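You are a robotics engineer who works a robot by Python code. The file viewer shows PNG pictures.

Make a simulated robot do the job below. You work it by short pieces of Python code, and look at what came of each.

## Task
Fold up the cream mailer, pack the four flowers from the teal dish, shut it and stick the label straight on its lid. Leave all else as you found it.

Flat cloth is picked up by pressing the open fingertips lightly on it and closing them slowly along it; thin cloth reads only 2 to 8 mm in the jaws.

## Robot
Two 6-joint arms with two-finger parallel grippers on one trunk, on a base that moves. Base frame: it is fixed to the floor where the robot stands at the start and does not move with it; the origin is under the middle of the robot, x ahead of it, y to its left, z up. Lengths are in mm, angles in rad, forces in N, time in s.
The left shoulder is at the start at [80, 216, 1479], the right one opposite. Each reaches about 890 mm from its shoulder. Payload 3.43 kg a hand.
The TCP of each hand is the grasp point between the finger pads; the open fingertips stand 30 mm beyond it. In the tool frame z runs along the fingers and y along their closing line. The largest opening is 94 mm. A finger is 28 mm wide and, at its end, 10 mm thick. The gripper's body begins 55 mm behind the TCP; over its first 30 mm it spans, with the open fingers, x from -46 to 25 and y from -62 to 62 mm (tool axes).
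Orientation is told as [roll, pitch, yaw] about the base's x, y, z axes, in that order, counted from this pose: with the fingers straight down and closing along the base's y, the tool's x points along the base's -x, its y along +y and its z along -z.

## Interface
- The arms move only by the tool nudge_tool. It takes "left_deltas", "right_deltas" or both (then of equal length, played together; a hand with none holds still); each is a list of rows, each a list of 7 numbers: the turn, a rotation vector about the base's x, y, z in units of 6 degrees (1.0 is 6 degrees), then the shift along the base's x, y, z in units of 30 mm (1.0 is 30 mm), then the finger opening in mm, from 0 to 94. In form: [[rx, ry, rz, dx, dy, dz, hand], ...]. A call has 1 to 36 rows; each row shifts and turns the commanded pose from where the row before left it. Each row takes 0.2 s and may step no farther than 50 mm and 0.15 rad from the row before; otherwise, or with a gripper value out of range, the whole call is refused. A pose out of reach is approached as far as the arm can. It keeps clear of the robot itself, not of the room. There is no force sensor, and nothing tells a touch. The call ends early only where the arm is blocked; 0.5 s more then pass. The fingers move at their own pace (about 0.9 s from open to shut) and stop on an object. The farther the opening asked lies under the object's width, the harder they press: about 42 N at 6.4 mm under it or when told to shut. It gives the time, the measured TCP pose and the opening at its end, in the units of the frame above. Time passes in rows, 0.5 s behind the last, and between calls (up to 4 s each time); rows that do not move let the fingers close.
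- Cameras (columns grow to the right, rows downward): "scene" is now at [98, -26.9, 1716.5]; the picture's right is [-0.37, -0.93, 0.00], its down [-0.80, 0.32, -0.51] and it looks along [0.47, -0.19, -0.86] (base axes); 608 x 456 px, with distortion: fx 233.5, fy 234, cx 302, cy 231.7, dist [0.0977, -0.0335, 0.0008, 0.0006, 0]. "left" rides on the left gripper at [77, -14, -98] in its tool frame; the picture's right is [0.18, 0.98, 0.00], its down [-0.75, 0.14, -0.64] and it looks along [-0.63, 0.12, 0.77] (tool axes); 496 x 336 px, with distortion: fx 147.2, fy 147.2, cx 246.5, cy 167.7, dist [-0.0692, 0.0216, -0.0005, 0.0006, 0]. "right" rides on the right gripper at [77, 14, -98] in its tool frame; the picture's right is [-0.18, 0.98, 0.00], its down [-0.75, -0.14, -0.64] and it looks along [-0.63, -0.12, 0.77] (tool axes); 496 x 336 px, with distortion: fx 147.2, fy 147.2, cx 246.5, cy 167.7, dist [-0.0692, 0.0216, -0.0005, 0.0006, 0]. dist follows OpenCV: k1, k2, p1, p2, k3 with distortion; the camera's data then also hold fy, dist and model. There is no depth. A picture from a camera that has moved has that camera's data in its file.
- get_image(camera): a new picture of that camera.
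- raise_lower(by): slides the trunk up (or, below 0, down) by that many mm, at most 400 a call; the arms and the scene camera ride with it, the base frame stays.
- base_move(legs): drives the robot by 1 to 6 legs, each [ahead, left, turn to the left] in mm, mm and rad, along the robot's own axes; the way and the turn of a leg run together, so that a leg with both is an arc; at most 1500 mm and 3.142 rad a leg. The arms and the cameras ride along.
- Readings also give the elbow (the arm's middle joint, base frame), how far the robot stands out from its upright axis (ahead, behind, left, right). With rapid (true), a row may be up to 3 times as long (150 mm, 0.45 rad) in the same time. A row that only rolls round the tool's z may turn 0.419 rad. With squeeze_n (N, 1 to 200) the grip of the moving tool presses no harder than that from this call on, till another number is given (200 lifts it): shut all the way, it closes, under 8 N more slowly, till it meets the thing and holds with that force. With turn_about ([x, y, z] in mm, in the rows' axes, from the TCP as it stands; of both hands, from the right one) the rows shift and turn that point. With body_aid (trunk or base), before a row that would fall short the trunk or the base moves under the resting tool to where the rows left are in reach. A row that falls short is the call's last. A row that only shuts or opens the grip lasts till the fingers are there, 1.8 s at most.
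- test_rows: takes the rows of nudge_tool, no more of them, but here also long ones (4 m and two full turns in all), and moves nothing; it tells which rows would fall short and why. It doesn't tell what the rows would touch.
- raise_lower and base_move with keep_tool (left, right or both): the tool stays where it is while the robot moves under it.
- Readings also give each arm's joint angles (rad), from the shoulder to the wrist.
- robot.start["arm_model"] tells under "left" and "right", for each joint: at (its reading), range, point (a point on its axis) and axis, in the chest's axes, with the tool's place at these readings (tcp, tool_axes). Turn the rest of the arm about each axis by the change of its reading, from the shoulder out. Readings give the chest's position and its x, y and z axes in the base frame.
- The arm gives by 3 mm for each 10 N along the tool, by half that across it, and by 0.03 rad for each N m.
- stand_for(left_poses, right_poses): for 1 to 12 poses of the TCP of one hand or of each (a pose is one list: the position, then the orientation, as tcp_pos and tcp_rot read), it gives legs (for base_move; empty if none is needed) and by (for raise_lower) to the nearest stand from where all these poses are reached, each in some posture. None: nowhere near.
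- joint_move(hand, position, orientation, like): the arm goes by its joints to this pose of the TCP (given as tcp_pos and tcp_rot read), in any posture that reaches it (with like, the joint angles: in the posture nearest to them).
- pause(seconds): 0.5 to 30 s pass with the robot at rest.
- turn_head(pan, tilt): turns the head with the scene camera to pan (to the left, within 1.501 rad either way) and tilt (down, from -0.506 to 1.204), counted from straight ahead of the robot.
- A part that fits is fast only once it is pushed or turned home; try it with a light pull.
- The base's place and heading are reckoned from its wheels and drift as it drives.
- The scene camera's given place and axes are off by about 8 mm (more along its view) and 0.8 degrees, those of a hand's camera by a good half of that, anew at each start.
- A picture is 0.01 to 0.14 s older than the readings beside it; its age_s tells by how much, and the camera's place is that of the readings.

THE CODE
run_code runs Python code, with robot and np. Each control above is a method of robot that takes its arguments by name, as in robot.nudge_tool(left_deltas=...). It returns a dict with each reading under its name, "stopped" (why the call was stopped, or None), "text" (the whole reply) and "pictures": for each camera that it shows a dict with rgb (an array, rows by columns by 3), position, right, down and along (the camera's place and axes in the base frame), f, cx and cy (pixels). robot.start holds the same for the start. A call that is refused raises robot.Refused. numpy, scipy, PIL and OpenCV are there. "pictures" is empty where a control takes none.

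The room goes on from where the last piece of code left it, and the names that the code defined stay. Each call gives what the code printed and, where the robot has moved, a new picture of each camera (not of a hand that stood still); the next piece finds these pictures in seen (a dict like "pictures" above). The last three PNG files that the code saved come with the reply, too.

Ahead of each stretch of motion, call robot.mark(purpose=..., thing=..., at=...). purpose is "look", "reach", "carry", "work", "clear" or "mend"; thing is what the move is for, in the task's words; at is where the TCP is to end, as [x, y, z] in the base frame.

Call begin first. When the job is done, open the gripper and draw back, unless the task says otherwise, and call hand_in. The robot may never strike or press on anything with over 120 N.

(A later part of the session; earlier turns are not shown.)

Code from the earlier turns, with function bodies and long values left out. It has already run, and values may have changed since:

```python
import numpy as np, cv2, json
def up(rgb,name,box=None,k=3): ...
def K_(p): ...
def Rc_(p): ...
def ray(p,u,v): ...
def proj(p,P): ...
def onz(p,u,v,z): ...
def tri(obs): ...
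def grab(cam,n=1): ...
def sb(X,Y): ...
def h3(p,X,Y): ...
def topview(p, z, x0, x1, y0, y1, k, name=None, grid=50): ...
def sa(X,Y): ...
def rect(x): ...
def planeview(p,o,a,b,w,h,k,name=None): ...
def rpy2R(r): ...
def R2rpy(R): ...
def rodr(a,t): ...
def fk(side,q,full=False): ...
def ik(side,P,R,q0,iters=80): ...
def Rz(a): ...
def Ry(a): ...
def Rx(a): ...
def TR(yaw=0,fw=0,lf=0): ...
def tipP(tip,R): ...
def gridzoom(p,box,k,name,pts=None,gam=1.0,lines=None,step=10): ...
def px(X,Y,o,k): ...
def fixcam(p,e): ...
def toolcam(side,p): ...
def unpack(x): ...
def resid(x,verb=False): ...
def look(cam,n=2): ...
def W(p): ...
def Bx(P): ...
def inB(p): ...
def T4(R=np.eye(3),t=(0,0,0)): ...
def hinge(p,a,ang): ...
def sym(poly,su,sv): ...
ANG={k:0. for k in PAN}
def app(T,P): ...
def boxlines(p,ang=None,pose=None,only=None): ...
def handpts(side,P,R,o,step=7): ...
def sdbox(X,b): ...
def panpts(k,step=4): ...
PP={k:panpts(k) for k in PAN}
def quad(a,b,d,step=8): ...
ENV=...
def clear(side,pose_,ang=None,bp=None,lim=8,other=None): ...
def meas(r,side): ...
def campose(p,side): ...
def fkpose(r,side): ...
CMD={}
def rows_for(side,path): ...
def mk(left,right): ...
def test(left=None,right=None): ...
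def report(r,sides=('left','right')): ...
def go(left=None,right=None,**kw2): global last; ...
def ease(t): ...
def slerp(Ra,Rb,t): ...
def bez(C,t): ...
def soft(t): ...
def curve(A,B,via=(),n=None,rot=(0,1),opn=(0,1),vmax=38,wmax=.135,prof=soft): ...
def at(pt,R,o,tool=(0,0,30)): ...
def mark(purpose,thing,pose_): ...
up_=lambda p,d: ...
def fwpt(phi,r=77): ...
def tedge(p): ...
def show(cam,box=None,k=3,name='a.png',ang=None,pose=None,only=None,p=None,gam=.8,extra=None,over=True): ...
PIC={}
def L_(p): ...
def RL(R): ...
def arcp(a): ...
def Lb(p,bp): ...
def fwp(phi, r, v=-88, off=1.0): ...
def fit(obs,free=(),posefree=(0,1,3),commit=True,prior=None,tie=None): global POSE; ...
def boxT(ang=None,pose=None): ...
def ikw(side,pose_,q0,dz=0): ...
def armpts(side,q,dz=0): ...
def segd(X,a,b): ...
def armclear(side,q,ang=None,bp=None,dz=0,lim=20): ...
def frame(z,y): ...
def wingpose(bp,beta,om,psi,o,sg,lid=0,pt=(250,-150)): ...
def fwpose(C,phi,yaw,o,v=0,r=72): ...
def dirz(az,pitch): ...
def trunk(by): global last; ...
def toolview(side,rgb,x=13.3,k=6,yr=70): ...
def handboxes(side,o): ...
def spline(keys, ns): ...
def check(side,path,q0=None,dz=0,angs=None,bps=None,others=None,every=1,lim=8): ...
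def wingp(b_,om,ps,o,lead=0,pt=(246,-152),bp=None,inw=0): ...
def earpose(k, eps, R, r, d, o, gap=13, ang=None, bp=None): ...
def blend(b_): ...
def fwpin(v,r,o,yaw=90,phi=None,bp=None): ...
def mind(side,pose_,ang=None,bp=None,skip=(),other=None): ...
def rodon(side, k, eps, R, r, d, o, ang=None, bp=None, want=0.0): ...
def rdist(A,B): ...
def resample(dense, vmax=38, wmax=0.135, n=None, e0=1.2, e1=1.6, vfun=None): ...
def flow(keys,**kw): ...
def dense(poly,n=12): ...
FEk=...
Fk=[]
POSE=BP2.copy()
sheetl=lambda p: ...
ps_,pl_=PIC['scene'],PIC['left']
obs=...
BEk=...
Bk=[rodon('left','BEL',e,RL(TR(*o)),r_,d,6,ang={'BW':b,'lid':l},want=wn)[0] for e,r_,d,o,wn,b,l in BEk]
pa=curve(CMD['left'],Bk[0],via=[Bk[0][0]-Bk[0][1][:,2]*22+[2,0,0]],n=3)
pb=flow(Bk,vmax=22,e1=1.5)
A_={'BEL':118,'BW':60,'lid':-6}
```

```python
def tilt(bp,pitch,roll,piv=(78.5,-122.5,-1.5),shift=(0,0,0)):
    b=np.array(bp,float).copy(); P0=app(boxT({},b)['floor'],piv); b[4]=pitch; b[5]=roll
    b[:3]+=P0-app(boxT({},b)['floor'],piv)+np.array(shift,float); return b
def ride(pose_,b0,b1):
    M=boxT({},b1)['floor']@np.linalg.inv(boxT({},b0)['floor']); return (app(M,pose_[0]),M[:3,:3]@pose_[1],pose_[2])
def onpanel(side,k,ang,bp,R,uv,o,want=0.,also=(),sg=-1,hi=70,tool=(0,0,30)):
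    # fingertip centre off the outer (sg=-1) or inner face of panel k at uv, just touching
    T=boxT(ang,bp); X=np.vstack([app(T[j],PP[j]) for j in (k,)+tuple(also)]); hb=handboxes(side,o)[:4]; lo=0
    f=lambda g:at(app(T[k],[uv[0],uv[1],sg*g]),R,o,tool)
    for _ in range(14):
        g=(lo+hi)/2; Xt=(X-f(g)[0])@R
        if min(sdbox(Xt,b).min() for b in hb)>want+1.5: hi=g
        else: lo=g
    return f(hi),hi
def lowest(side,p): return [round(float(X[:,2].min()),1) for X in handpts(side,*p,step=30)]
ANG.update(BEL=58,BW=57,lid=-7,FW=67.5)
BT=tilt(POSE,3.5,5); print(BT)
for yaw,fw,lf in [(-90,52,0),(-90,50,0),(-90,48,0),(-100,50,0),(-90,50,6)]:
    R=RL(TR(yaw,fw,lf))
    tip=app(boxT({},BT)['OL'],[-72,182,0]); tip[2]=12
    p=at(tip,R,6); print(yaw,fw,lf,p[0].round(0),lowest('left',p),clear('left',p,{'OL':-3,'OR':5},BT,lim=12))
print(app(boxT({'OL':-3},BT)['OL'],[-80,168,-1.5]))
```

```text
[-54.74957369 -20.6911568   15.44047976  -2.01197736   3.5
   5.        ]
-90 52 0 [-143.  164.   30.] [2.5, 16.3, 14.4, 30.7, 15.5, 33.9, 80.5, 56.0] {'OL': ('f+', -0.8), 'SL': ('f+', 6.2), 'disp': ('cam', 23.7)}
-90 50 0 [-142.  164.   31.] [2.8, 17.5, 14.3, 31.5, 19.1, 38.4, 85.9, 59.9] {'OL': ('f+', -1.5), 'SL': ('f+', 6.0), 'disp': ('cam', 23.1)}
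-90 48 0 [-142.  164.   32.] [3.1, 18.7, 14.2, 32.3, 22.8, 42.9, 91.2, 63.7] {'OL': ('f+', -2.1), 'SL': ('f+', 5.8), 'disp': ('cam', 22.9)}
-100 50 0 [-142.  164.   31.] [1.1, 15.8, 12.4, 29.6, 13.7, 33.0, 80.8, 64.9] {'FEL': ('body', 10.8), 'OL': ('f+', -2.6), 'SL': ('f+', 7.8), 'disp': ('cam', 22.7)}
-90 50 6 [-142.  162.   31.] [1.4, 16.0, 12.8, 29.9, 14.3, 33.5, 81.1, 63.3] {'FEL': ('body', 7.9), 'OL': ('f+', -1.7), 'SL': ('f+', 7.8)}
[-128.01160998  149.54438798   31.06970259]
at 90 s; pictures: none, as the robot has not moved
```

```python
def earang(k,ang,rest=58):
    wl='OL' if k[-1]=='L' else 'OR'
    for e in np.arange(rest,146,1.):
        T=boxT(dict(ang,**{k:e})); X=app(np.linalg.inv(T[wl])@T[k],PP[k]+[0,0,-1.5])
        if not((X[:,2]<0)&(abs(X[:,0])<80)&(abs(X[:,1])>124)).any(): return float(e)
    return 146.
def wallang(th,s='L',rest=58,**kw):
    a=dict(kw); a['O'+s]=th
    for k in('FE'+s,'BE'+s): a[k]=earang(k,a,rest)
    return a
for th in (30,45,60,75,90,96,102,110): print(wallang(th))
tipG=lambda u,w:np.r_[app(boxT({},BT)['OL'],[u,183,0])[:2],w]
R0=RL(TR(-90,53,0))
G0=at(tipG(-104,15),R0,6); G1=at(tipG(-72,13.5),R0,6)
Gk=[(35,-58,58,(-90,53,0)),(58,-58,58,(-90,52,-6)),(82,-54,58,(-90,46,-18)),(104,-50,58,(-90,40,-30))]
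Gp=[]
for th,u,rho,o in Gk:
    a=wallang(th); p,g=onpanel('left','OL',a,None,RL(TR(*o)),(u,122.5+rho),6,also=('SL',)); Gp.append(p)
    print(th,round(g),p[0].round(0),'tip',(p[0]+30*p[1][:,2]).round(0),lowest('left',p)[:5],clear('left',p,a,lim=20,other=CMD['right']))
for p in (G0,G1): print(p[0].round(0),lowest('left',p),clear('left',p,{'OL':-3},BT,lim=20))
check('left',[G0,G1]+Gp,angs=[{},{}]+[wallang(k[0]) for k in Gk],bps=[BT,BT,POSE],others=CMD['right'])
```

```text
{'OL': 30, 'FEL': 58.0, 'BEL': 58.0}
{'OL': 45, 'FEL': 66.0, 'BEL': 59.0}
{'OL': 60, 'FEL': 76.0, 'BEL': 71.0}
{'OL': 75, 'FEL': 83.0, 'BEL': 81.0}
{'OL': 90, 'FEL': 90.0, 'BEL': 90.0}
{'OL': 96, 'FEL': 105.0, 'BEL': 101.0}
{'OL': 102, 'FEL': 119.0, 'BEL': 111.0}
{'OL': 110, 'FEL': 146.0, 'BEL': 124.0}
35 42 [-131.  177.   17.] tip [-107.  176.   -1.] [-10.6, 2.7, 1.4, 17.3, 0.6] {'OL': ('f+b', 1.5), 'SL': ('f+b', 8.1), 'IL': ('f+b', 11.1), 'disp': ('cam', 9.6), 'table': ('body', np.float64(0.6))}
58 30 [-131.  164.   51.] tip [-107.  161.   33.] [22.2, 35.9, 34.0, 50.2, 33.9] {'OL': ('f+b', 4.1), 'SL': ('f+b', 1.5), 'IL': ('f+b', 1.5), 'disp': ('cam', 17.9)}
82 16 [-126.  136.   75.] tip [-104.  128.   55.] [42.6, 58.4, 52.9, 70.9, 61.2] {'FEL': ('f-', 8.4), 'OL': ('f-', 1.5), 'SL': ('f+', 5.6), 'IL': ('body', 3.1)}
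104 16 [-120.  118.   80.] tip [-101.  105.   60.] [46.4, 63.0, 54.8, 73.2, 69.5] {'FEL': ('f-b', 11.6), 'OL': ('f-', 1.5), 'SL': ('f-', 11.9), 'IL': ('f+', 16.4)}
[-175.  166.   33.] [5.4, 18.7, 17.4, 33.3, 16.6, 34.7, 80.8, 57.1] {'OL': ('f+', 18.4)}
[-143.  165.   32.] [3.9, 17.2, 15.9, 31.8, 15.1, 33.2, 79.3, 55.6] {'OL': ('f+', -1.6), 'SL': ('f+', 4.9), 'IL': ('f+', 11.3), 'disp': ('cam', 24.1)}
l 0 [-175.  166.   33.] o6 q [-0.35 -0.69  2.09 -0.3  -0.51 -1.2 ]  dq1.18 
l 1 [-143.  165.   32.] o6 q [-0.31 -0.6   2.05 -0.22 -0.55 -1.3 ]  dq0.11 OL:f+=0 SL:f+=7 disp:cam=24
l 2 [-131.  177.   17.] o6 q [-0.21 -0.56  1.99 -0.08 -0.51 -1.48]  dq0.17 OL:f+b=2 disp:cam=10 table:body=1
l 3 [-131.  164.   51.] o6 q [-0.21 -0.57  2.11  0.05 -0.63 -1.5 ]  dq0.13 OL:f+b=4 SL:f+b=2 IL:f+b=2 disp:cam=18
l 4 [-126.  136.   75.] o6 q [-0.19 -0.52  2.19  0.27 -0.86 -1.5 ]  dq0.23 OL:f-=2 SL:f+=6 IL:body=3
l 5 [-120.  118.   80.] o6 q [-0.1  -0.46  2.17  0.52 -1.03 -1.55]  dq0.25 OL:f-=2
at 90 s; pictures: none, as the robot has not moved
```

```python
Rk=[(88,22,57,(-90,10,-35),0,64),(56,30,58,(-90,14,-34),0,59)]
Rp=[rodon('left','BEL',e,RL(TR(*o)),r_,d,6,ang={'BW':b},want=wn)[0] for e,r_,d,o,wn,b in Rk]
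print([p[0].round(0) for p in Rp])
pa=flow([CMD['left']]+Rp,vmax=22,e1=0.5)
T1=(np.array([-20,190,98.]),RL(TR(-90,20,-27)),6); T2=(np.array([-105,192,104.]),RL(TR(-90,33,-15)),6); T3=(np.array([-180,168,68.]),RL(TR(-90,47,-4)),6)
pl=flow([CMD['left']]+Rp+[T1,T2,T3,G0],vfun=lambda s:22 if s<.36 else 38)
n=len(pl); Rh1=CMD['right']; Rh1=(Rh1[0].copy(),Rh1[1].copy(),0)
bps=[POSE]*(n-7)+[tilt(POSE,3.5*ease(i/7),5*ease(i/7)) for i in range(1,8)]
prr=[ride(Rh1,POSE,b) for b in bps]
check('left',pl,angs={'BEL':58},bps=bps,others=prr,lim=14)
```

```text
[array([-18., 132.,  69.]), array([  5., 162.,  69.])]
l 0 [-21. 108.  70.] o6 q [-0.05  0.12  1.7   0.62 -1.69 -1.52]  dq0.03 BEL:f+b=10
l 1 [-19. 129.  69.] o6 q [-0.    0.12  1.7   0.63 -1.7  -1.56]  dq0.05 BEL:f+=-2
l 2 [ -6. 147.  67.] o6 q [ 0.04  0.14  1.66  0.64 -1.67 -1.6 ]  dq0.04 BEL:f+=-4 disp:cam=22
l 3 [  6. 164.  70.] o6 q [ 0.07  0.15  1.66  0.62 -1.65 -1.63]  dq0.03 BEL:f-=4 disp:cam=18
l 4 [ -9. 185.  90.] o6 q [ 0.1   0.09  1.82  0.56 -1.67 -1.63]  dq0.16 disp:cam=23
l 5 [-41. 196. 106.] o6 q [ 0.11 -0.03  2.01  0.48 -1.65 -1.64]  dq0.20 
l 6 [-77. 196. 108.] o6 q [ 0.1  -0.19  2.17  0.4  -1.54 -1.67]  dq0.16 
l 7 [-114.  190.  102.] o6 q [ 0.05 -0.36  2.27  0.33 -1.36 -1.69]  dq0.19 
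l 8 [-149.  180.   93.] o6 q [-0.03 -0.54  2.32  0.24 -1.11 -1.68]  dq0.24 
l 9 [-177.  170.   74.] o6 q [-0.2  -0.68  2.28  0.06 -0.8  -1.53]  dq0.31 
l 10 [-178.  166.   44.] o6 q [-0.32 -0.7   2.15 -0.2  -0.57 -1.29]  dq0.26 
l 11 [-175.  166.   33.] o6 q [-0.35 -0.69  2.09 -0.3  -0.51 -1.2 ]  dq0.10
at 90 s; pictures: none, as the robot has not moved
```

```python
mark('reach','cream mailer: under the left side wall',G0)
r=go(pl,prr)
P0_=POSE.copy(); POSE=BT.copy(); ANG.update(OL=-3,OR=5)
show('scene',(220,110,420,290),6,'s.png'); show('left',(0,0,496,260),3,'l.png'); show('right',(0,0,496,260),3,'r.png')
```

```text
left: cmd [-175.1  166.    33.1] meas-cmd [-0.9 -3.6  1.8] fk-cmd [-0.8 -2.6  1.9] rot [-0.1 -0.2 -0. ] open 6.8 (cmd 6) q [-0.37 -0.69  2.1  -0.33 -0.52 -1.15]
right: cmd [-151.4  -70.4   64.4] meas-cmd [-1.2 -0.5 -1. ] fk-cmd [-2.2 -1.2 -0.9] rot [-0.1 -0.2 -0. ] open 7.1 (cmd 0) q [-0.61 -0.37  2.24 -0.18 -1.57 -0.79]
t 93.3 stopped None chest [279.7, -289.8, 1349.2]
at 93 s; pictures: scene, right, left, s.png, l.png, r.png
```

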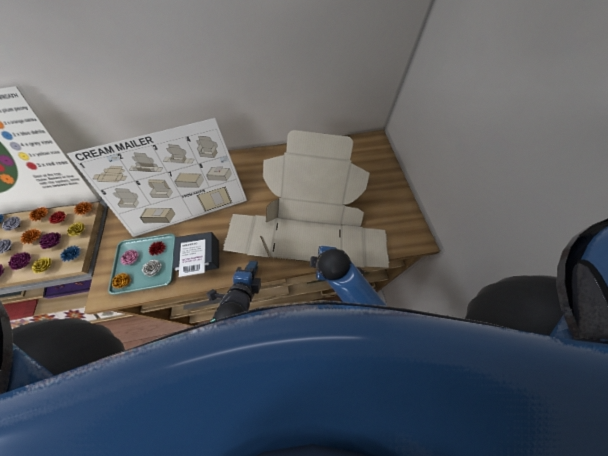

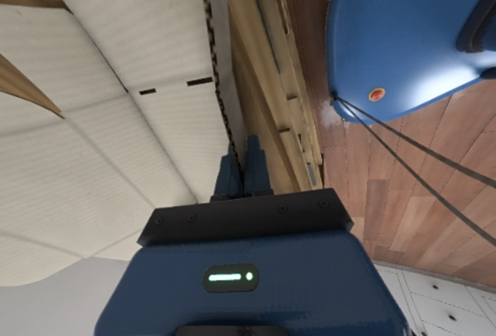

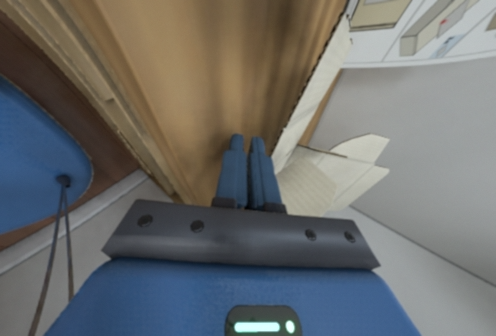

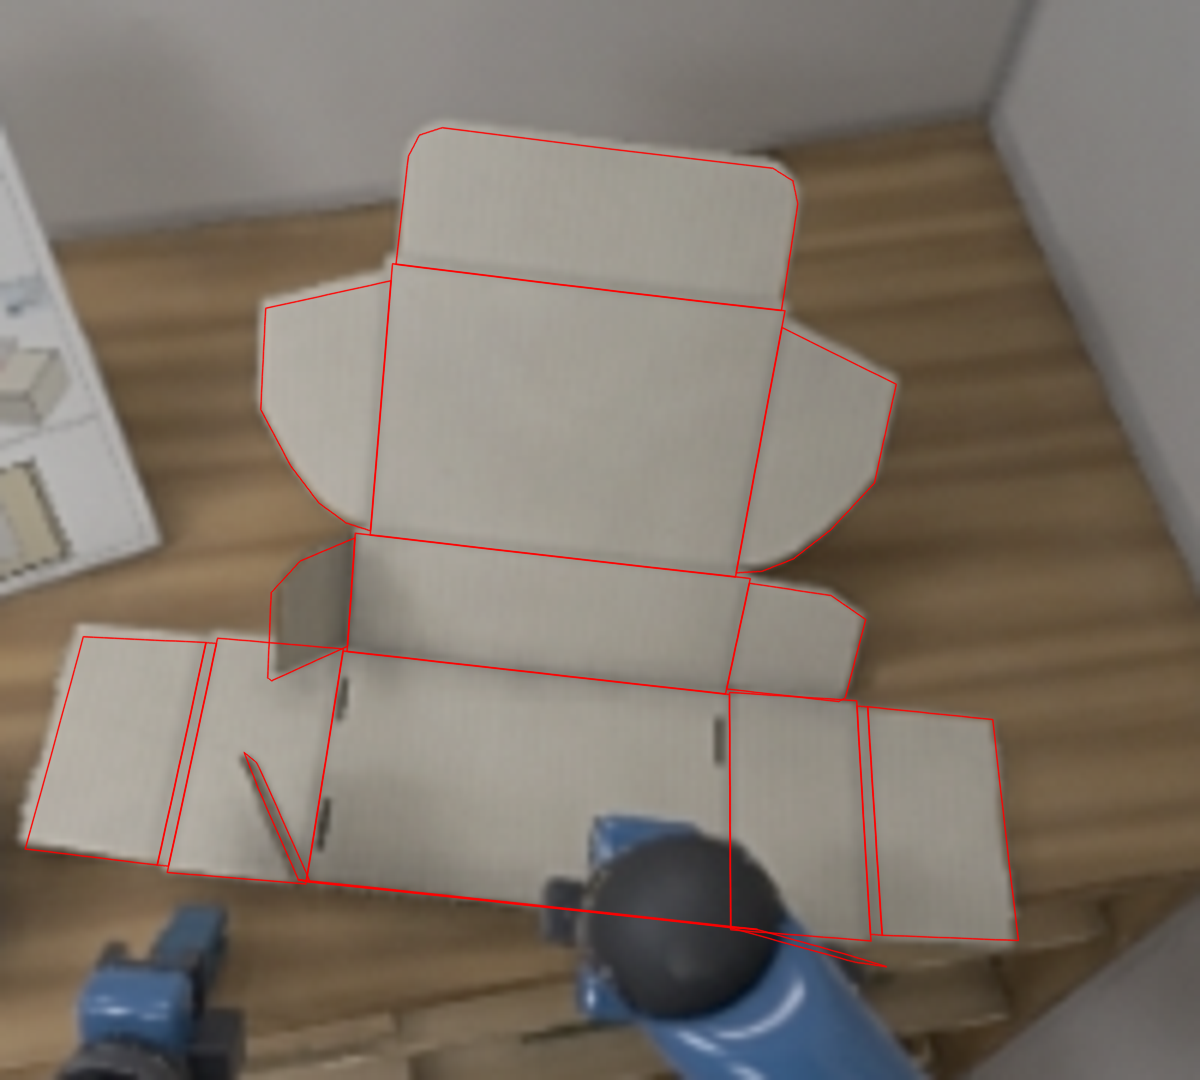

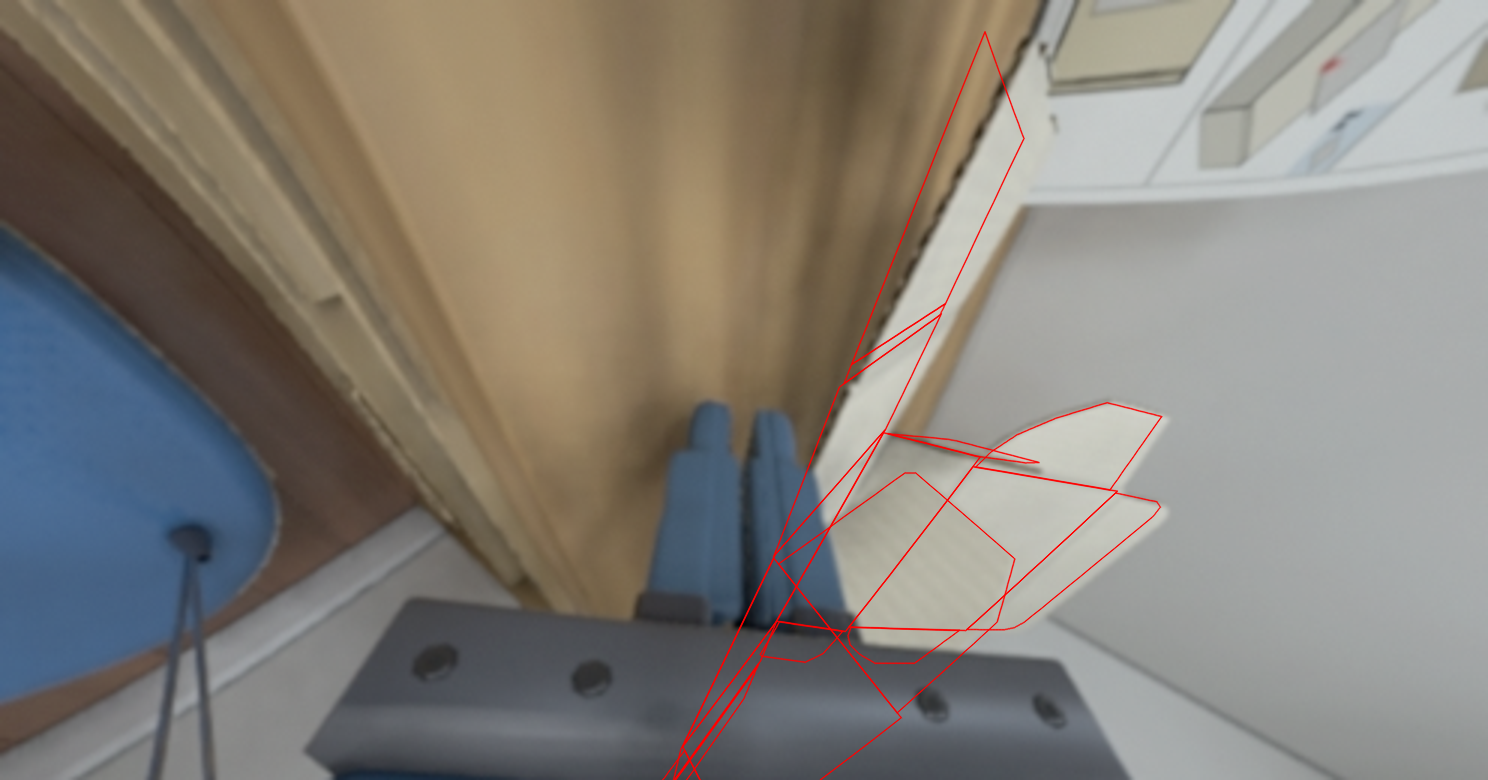

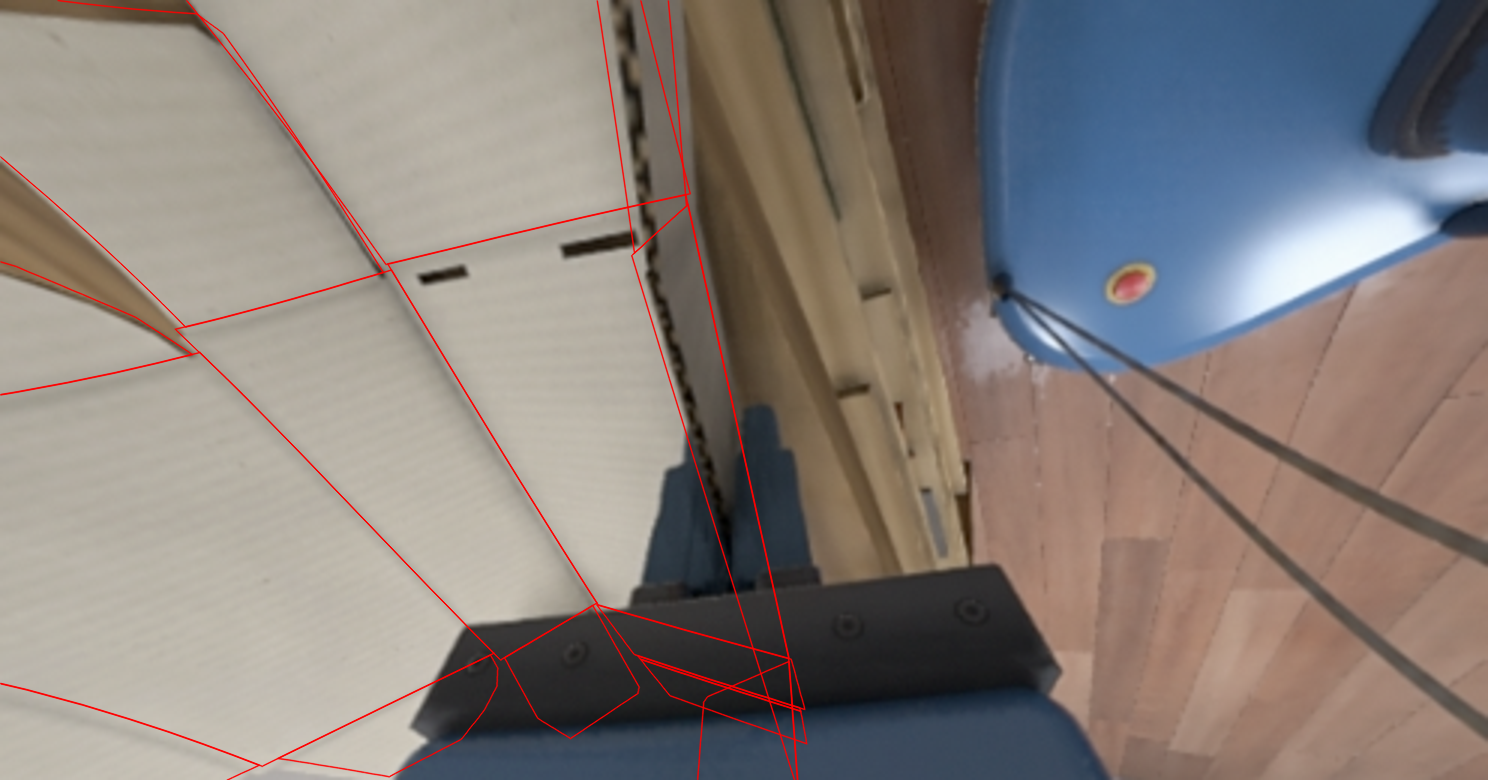

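```python
ANG.update(OL=0,OR=0,BEL=61); POSE=P0_.copy()
Gk=[(26,-68,62,(-90,53,0)),(48,-67,60,(-90,52,-5)),(72,-63,58,(-90,48,-17)),(96,-55,58,(-90,42,-28))]
Gp=[]
for th,u,rho,o in Gk:
    a=wallang(th); p,g=onpanel('left','OL',a,None,RL(TR(*o)),(u,122.5+rho),6,also=('SL',)); Gp.append(p)
    print(th,round(g),p[0].round(0),'tip',(p[0]+30*p[1][:,2]).round(0),lowest('left',p)[:5],clear('left',p,a,lim=16,other=Rh1))
Mi=np.diag([1,-1,1.])
def mirror(p,bp=None):
    T=boxT({},bp)['floor']; Rb=T[:3,:3]
    return (app(T,Mi@app(np.linalg.inv(T),p[0])),Rb@Mi@Rb.T@p[1]@Mi,p[2])
Fk2=[mirror(up_(p,POSE[:3]-[-43.5,-11.7,0])) for p in Fk]; Bk2=[mirror(p) for p in Bk]
check('right',Fk2+Bk2+[mirror(p) for p in [G0]+Gp],angs=[{'FER':k[0]} for k in FEk]+[{'FER':58,'BER':k[0],'BW':k[5]} for k in BEk]+[{'FER':58,'BER':58}]+[wallang(k[0],'R') for k in Gk],lim=12)
```

```text
26 36 [-141.  177.   13.] tip [-117.  176.   -5.] [-14.9, -1.7, -3.0, 12.9, -3.7] {'OL': ('f+b', 1.5), 'SL': ('f+b', 9.1), 'IL': ('f+b', 11.4), 'disp': ('cam', 20.0), 'table': ('body', np.float64(-3.7))}
48 33 [-140.  171.   41.] tip [-116.  169.   23.] [12.2, 25.9, 23.9, 40.2, 24.1] {'OL': ('f+b', 1.5), 'SL': ('f+b', 4.2), 'IL': ('f+b', 7.9), 'disp': ('cam', 17.1)}
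72 16 [-135.  144.   69.] tip [-113.  138.   50.] [37.6, 52.5, 48.3, 65.5, 53.2] {'OL': ('f+', 1.6), 'SL': ('f+', 1.5), 'IL': ('f+b', 1.4)}
96 17 [-126.  127.   79.] tip [-106.  115.   59.] [45.8, 62.0, 54.7, 72.8, 66.9] {'FEL': ('f-', 7.2), 'OL': ('f-', 1.5), 'SL': ('f-', 12.1), 'IL': ('f+', 15.8)}
r 0 [-194. -190.   44.] o6 q [ 0.03 -0.7   2.34  0.12 -1.23 -1.42]  dq0.64 FER:f-b=6
r 1 [-165. -202.   56.] o6 q [ 0.22 -0.59  2.33  0.25 -1.4  -1.59]  dq0.20 FER:f-b=2
r 2 [-133. -196.   66.] o6 q [ 0.26 -0.45  2.28  0.35 -1.55 -1.58]  dq0.15 FER:f-=1
r 3 [-107. -170.   71.] o6 q [ 0.22 -0.34  2.21  0.44 -1.64 -1.49]  dq0.12 FER:f-=2
r 4 [-101. -141.   67.] o6 q [ 0.17 -0.29  2.14  0.52 -1.64 -1.43]  dq0.08 FER:f+=2
r 5 [  75. -231.   50.] o6 q [ 0.43  0.21  1.48  0.72 -1.62 -1.69]  dq0.66 BER:f+b=8
r 6 [  35. -224.   64.] o6 q [ 0.43  0.13  1.64  0.72 -1.74 -1.65]  dq0.16 BER:f+=2
r 7 [   2. -206.   68.] o6 q [ 0.4   0.06  1.76  0.69 -1.8  -1.6 ]  dq0.12 BER:f+=2
r 8 [ -19. -174.   69.] o6 q [ 0.31 -0.02  1.86  0.65 -1.77 -1.52]  dq0.10 BER:f+=2
r 9 [ -28. -142.   70.] o6 q [ 0.21 -0.07  1.92  0.61 -1.68 -1.44]  dq0.10 BER:f-=2
r 10 [-188. -197.   33.] o6 q [-0.76 -0.83  2.13 -0.95 -0.9  -0.17]  dq1.57 
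r 11 [-154. -211.   13.] o6 q [-0.26 -0.76  2.05 -0.72 -0.53 -0.65]  dq0.50 OR:f-b=2 SR:f-b=9 IR:f-b=11 table:body=-4
r 12 [-153. -205.   41.] o6 q [-0.18 -0.79  2.16 -0.44 -0.52 -0.9 ]  dq0.28 OR:f-b=2 SR:f-b=4 IR:f-b=8
r 13 [-147. -178.   69.] o6 q [-0.1  -0.77  2.26 -0.01 -0.61 -1.17]  dq0.44 OR:f-=2 SR:f-=2 IR:f-b=1
r 14 [-136. -161.   79.] o6 q [ 0.09 -0.71  2.28  0.42 -0.81 -1.47]  dq0.43 FER:f+=7 OR:f+=1
at 93 s; pictures: none, as the robot has not moved
```

```python
G1=at(tipG(-69,13.5)+[0,2,0],R0,6)
pa=curve(CMD['left'],G1,n=3)
pb=flow([G1]+Gp[1:],vmax=13,wmax=.1,e0=1.5,e1=1.5)
bps=[BT]*3+[tilt(P0_,3.5*(1-ease(i/6)),5*(1-ease(i/6))) for i in range(1,7)]
prr=[ride(Rh1,P0_,b) for b in bps]
print(len(pb),[p[0].round(0) for p in pb])
mark('work','cream mailer: raise the left side wall',Gp[-1])
r=go(pa+pb,prr)
A_=wallang(96)
show('scene',(220,110,420,290),6,'s.png',ang=A_); show('left',(0,0,496,260),3,'l.png',ang=A_); show('right',(0,0,496,260),3,'r.png',ang=A_)
```

```text
8 [array([-140.,  169.,   35.]), array([-139.,  170.,   45.]), array([-138.,  162.,   54.]), array([-137.,  153.,   63.]), array([-135.,  143.,   70.]), array([-131.,  134.,   76.]), array([-127.,  128.,   79.]), array([-126.,  127.,   79.])]
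left: cmd [-125.6  126.6   79.2] meas-cmd [-0.5  0.8 -0.6] fk-cmd [-1.7 -0.2  0.5] rot [0.6 0.1 0.2] open 6.9 (cmd 6) q [-0.1  -0.5   2.19  0.48 -0.98 -1.57]
right: cmd [-154.9  -65.8   47.6] meas-cmd [-0.5 -0.6  0.3] fk-cmd [-0.7 -1.8  1. ] rot [ 1.1 -0.3 -0.9] open 7.2 (cmd 0) q [-0.71 -0.36  2.18 -0.3  -1.54 -0.7 ]
t 95.8 stopped None chest [280.0, -289.6, 1349.2]
at 96 s; pictures: scene, right, left, s.png, l.png, r.png
```

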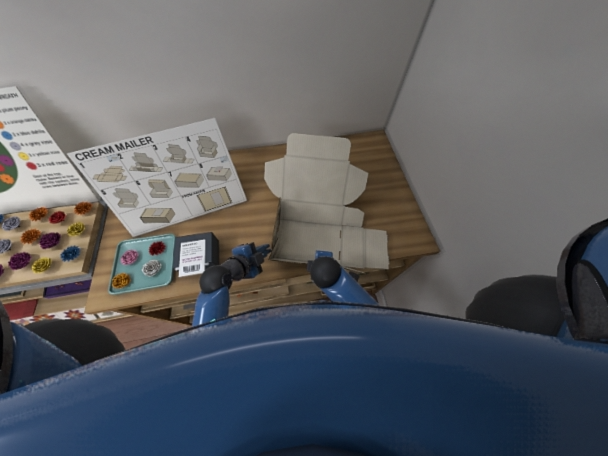

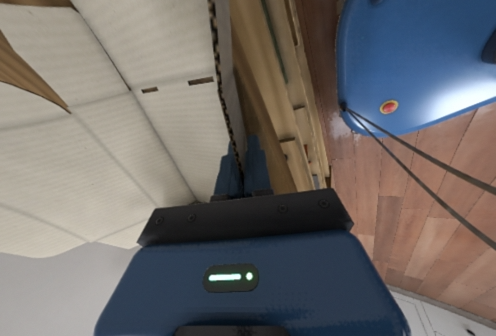

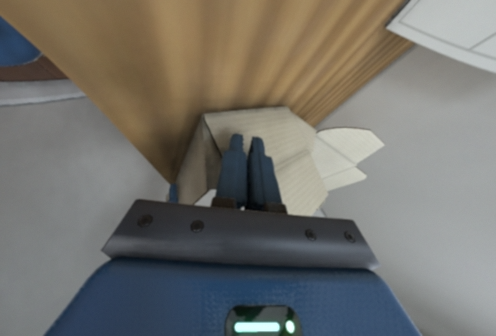

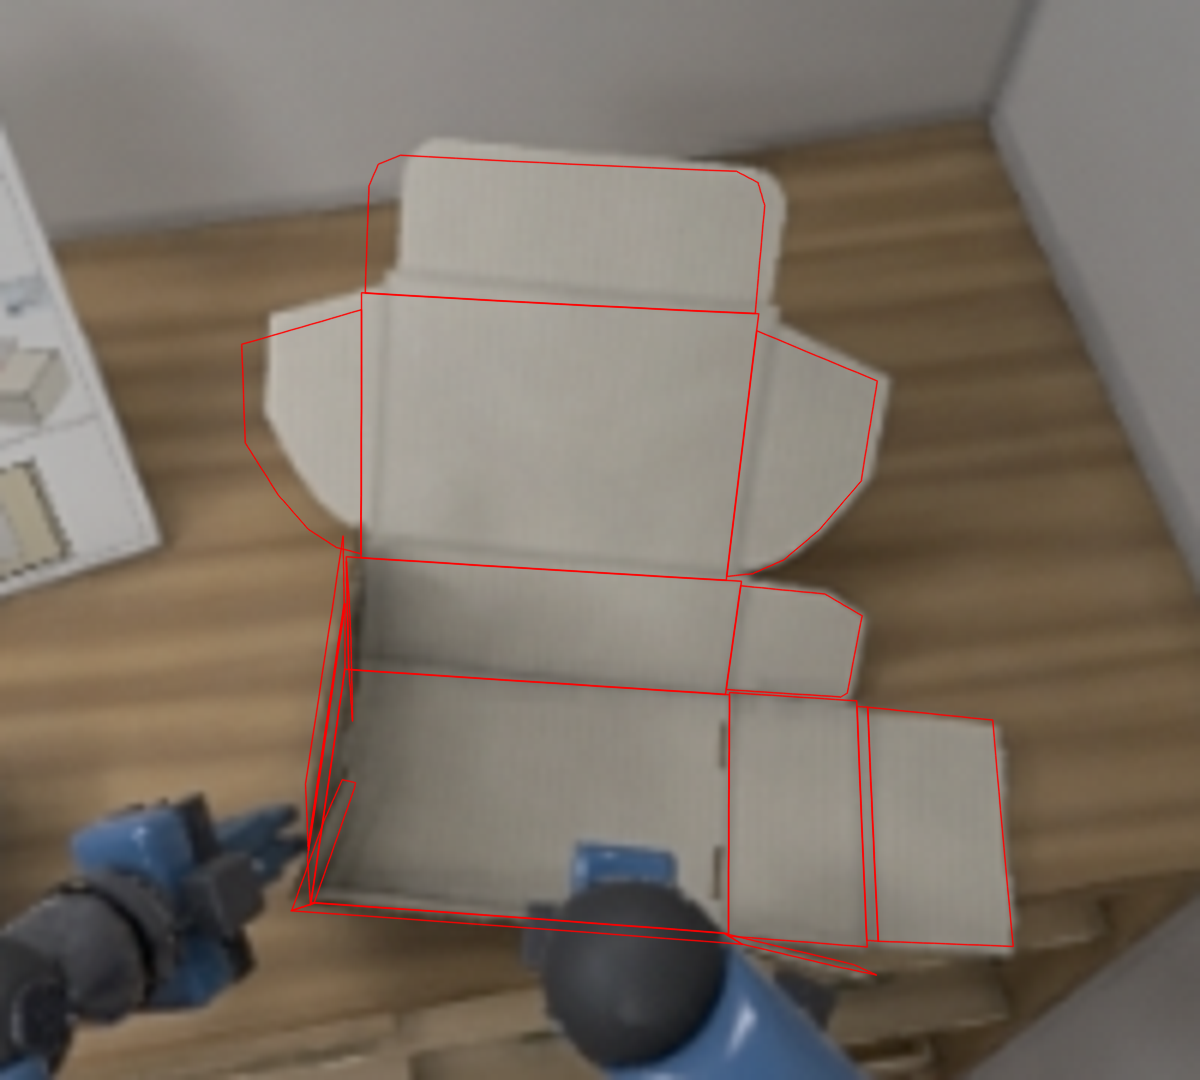

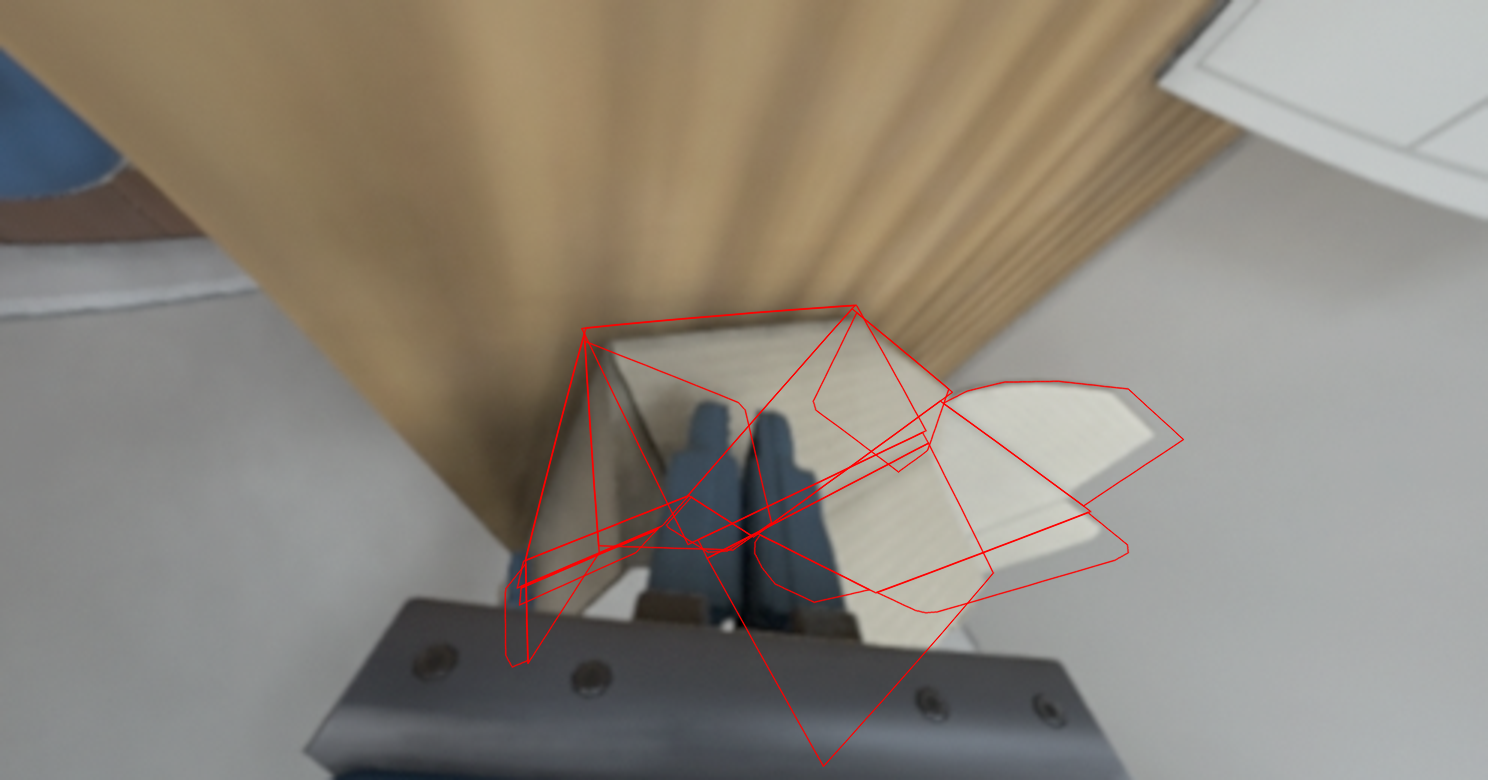

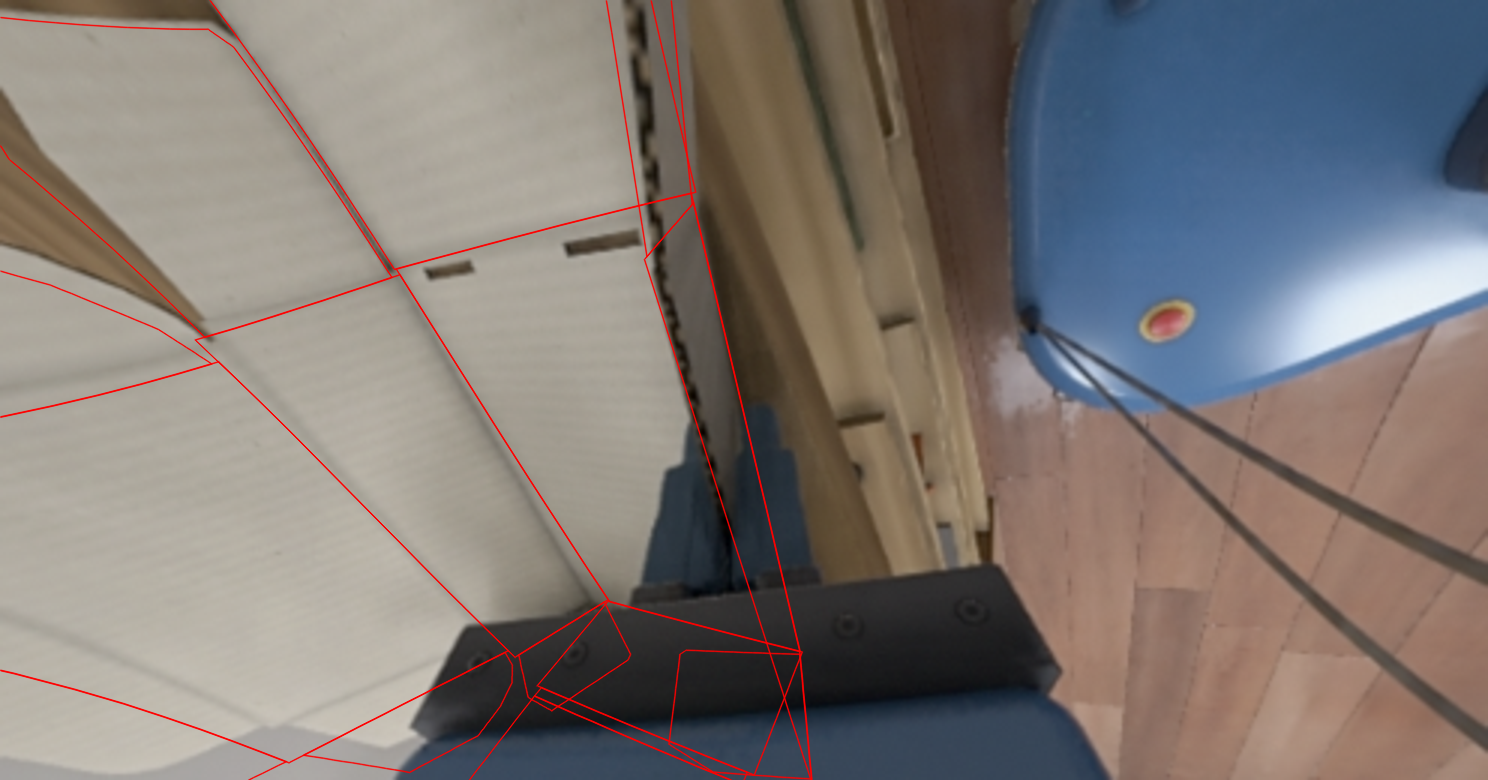

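```python
ps_,pl_,pr_=PIC['scene'],PIC['left'],PIC['right']
obs=[(ps_,(220,110),6,[('floor',(41.5,-116.6),(724,746)),('floor',(-41.5,-116.6),(718,874)),
   ('WL',(278,180),(271,314)),('WR',(278,-180),(890,378)),('tuck',((381,-90),(381,90)),(600,151)),('lid',(310,111),(387,271)),('lid',(310,-111),(779,307)),('BW',((156.5,-111),(156.5,111)),(540,557))]),
 (pl_,(0,0),3,[('WL',(278,180),(1153,435)),('WL',(222,180),(1113,393)),('OL',(-80,122.5,-1.5),(612,342)),('OL',(80,122.5,-1.5),(861,320)),('OL',((-80,122.5),(-80,201.5)),(650,440)),('OL',((80,122.5),(80,201.5)),(925,410)),('IL',((76,208),(72.6,283.5)),(975,550)),('FW',((-78.5,120),(-155.5,120)),(618,450))]),
 (pr_,(0,0),3,[('floor',(41.5,-116.6),(449,270)),('floor',(-41.5,-116.6),(603,242))])]
fit(obs,free=['BW','lid','OL','FW'],posefree=(0,1,2,3,4,5),prior={'OL':92},commit=False)
```

```text
pose [-55.3 -20.7   7.   -4.1   0.2   1.3] {'BW': 49.7, 'lid': -5.5, 'OL': 96.4, 'FW': 67.1} res [-0.2  0.6 -0.1  0.3 -0.3  0.6  0.3  0.2  0.5  0.5  0.1 -0.2  0.3 -0.2
  1.9 -0.4  0.4 -0.3 -0.3  0.3  2.2  0.2  1.7 -3.2  0.2  0.  -0.4 -1.
  0.4 -0.4 -0.   0.   0.  -0. ]
at 96 s; pictures: none, as the robot has not moved
```

```python
ANG.update(OL=43,FEL=68,BEL=64,BW=52,lid=-7,OR=0)
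Lo=up_(Gp[1],[-6,6,-8])
Lw=(np.array([-172,172,62.]),RL(TR(-90,48,-3)),10)
La=fwpin(72,122,50,yaw=-90)
pl=flow([CMD['left'],Gp[2],Gp[1],Lo],vmax=16,e1=.8)+flow([Lo,Lw,(np.array([-190,125,102.]),RL(TR(-90,35,0)),30),La],e0=.8)
check('left',pl[4:],others=Rh1,lim=12); test(left=pl)
```

```text
l 0 [-141.  173.   40.] o6 q [-0.17 -0.6   2.09  0.09 -0.58 -1.58]  dq0.40 OL:f+b=1 SL:f+b=5 IL:f+b=6 disp:cam=17
l 1 [-146.  177.   33.] o6 q [-0.14 -0.61  2.07  0.15 -0.56 -1.65]  dq0.07 OL:f+b=8 SL:f+b=11 disp:cam=19
l 2 [-161.  176.   49.] o8 q [-0.16 -0.65  2.16  0.08 -0.63 -1.59]  dq0.09 OL:f+=7
l 3 [-181.  162.   76.] o16 q [-0.33 -0.68  2.3  -0.12 -0.85 -1.36]  dq0.23 
l 4 [-189.  134.   97.] o27 q [-0.54 -0.61  2.39 -0.23 -1.17 -1.18]  dq0.33 
l 5 [-188.  100.  109.] o38 q [-0.68 -0.48  2.41 -0.25 -1.47 -1.1 ]  dq0.30 
l 6 [-182.   68.  112.] o47 q [-0.75 -0.34  2.36 -0.23 -1.65 -1.05]  dq0.18 
l 7 [-179.   56.  112.] o50 q [-0.77 -0.3   2.34 -0.22 -1.71 -1.04]  dq0.06 
left_deltas 12 rows, max step 36.7 mm 0.132 rad
every row is in reach
at 96 s; pictures: scene
```

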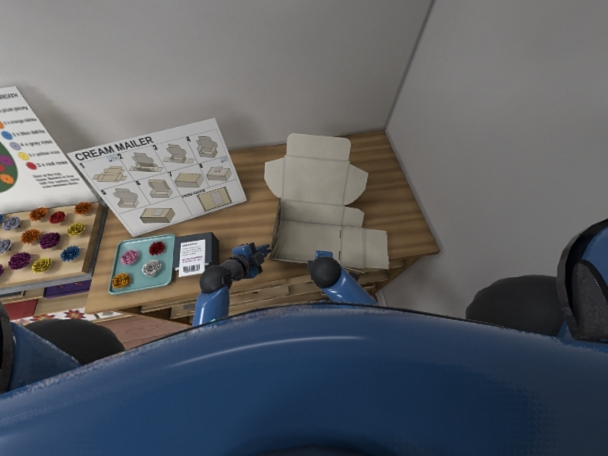

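```python
Lw=(np.array([-166,176,50.]),RL(TR(-90,51,-3)),10)
pl=flow([CMD['left'],Gp[2],up_(Gp[1],[-2,1,-1]),Lw,(np.array([-190,128,98.]),RL(TR(-90,36,0)),30),La],vfun=lambda s:17 if s<.5 else 36)
check('left',pl[3:],others=Rh1,lim=10)
mark('clear','cream mailer: left side wall, let back',La)
r=go(pl)
show('scene',(220,110,420,290),6,'s.png'); show('left',(0,0,496,260),3,'l.png'); show('right',(0,0,496,260),3,'r.png')
```

```text
l 0 [-134.  163.   47.] o6 q [-0.18 -0.58  2.11  0.15 -0.64 -1.57]  dq0.34 OL:f+=-4 SL:f+=-1 IL:f+b=-1 disp:cam=14
l 1 [-144.  174.   40.] o7 q [-0.17 -0.61  2.09  0.09 -0.58 -1.58]  dq0.06 OL:f+=4 SL:f+b=8 IL:f+b=9 disp:cam=21
l 2 [-166.  176.   50.] o10 q [-0.19 -0.67  2.16  0.03 -0.6  -1.54]  dq0.07 OL:f+=8
l 3 [-185.  159.   75.] o20 q [-0.37 -0.69  2.3  -0.17 -0.85 -1.3 ]  dq0.25 
l 4 [-190.  132.   96.] o29 q [-0.56 -0.61  2.39 -0.25 -1.18 -1.16]  dq0.34 
l 5 [-187.   98.  108.] o38 q [-0.68 -0.47  2.4  -0.25 -1.47 -1.09]  dq0.29 
l 6 [-181.   67.  112.] o47 q [-0.75 -0.34  2.36 -0.23 -1.65 -1.05]  dq0.18 
l 7 [-179.   56.  112.] o50 q [-0.77 -0.3   2.34 -0.22 -1.71 -1.04]  dq0.06 
left: cmd [-178.9   56.3  112.4] meas-cmd [-0.9 -1.7  0.1] fk-cmd [-0.7 -2.6  0.7] rot [ 0.2 -0.   0.4] open 53.1 (cmd 50) q [-0.78 -0.3   2.34 -0.23 -1.71 -1.02]
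right: cmd [-154.9  -65.8   47.6] meas-cmd [-1.5 -0.7 -0.3] fk-cmd [-0.9 -0.6 -0.5] rot [0.  0.1 0.1] open 7.1 (cmd 0) q [-0.72 -0.36  2.17 -0.31 -1.55 -0.71]
t 98.9 stopped None chest [279.9, -289.8, 1349.2]
at 99 s; pictures: scene, left, s.png, l.png, r.png
```

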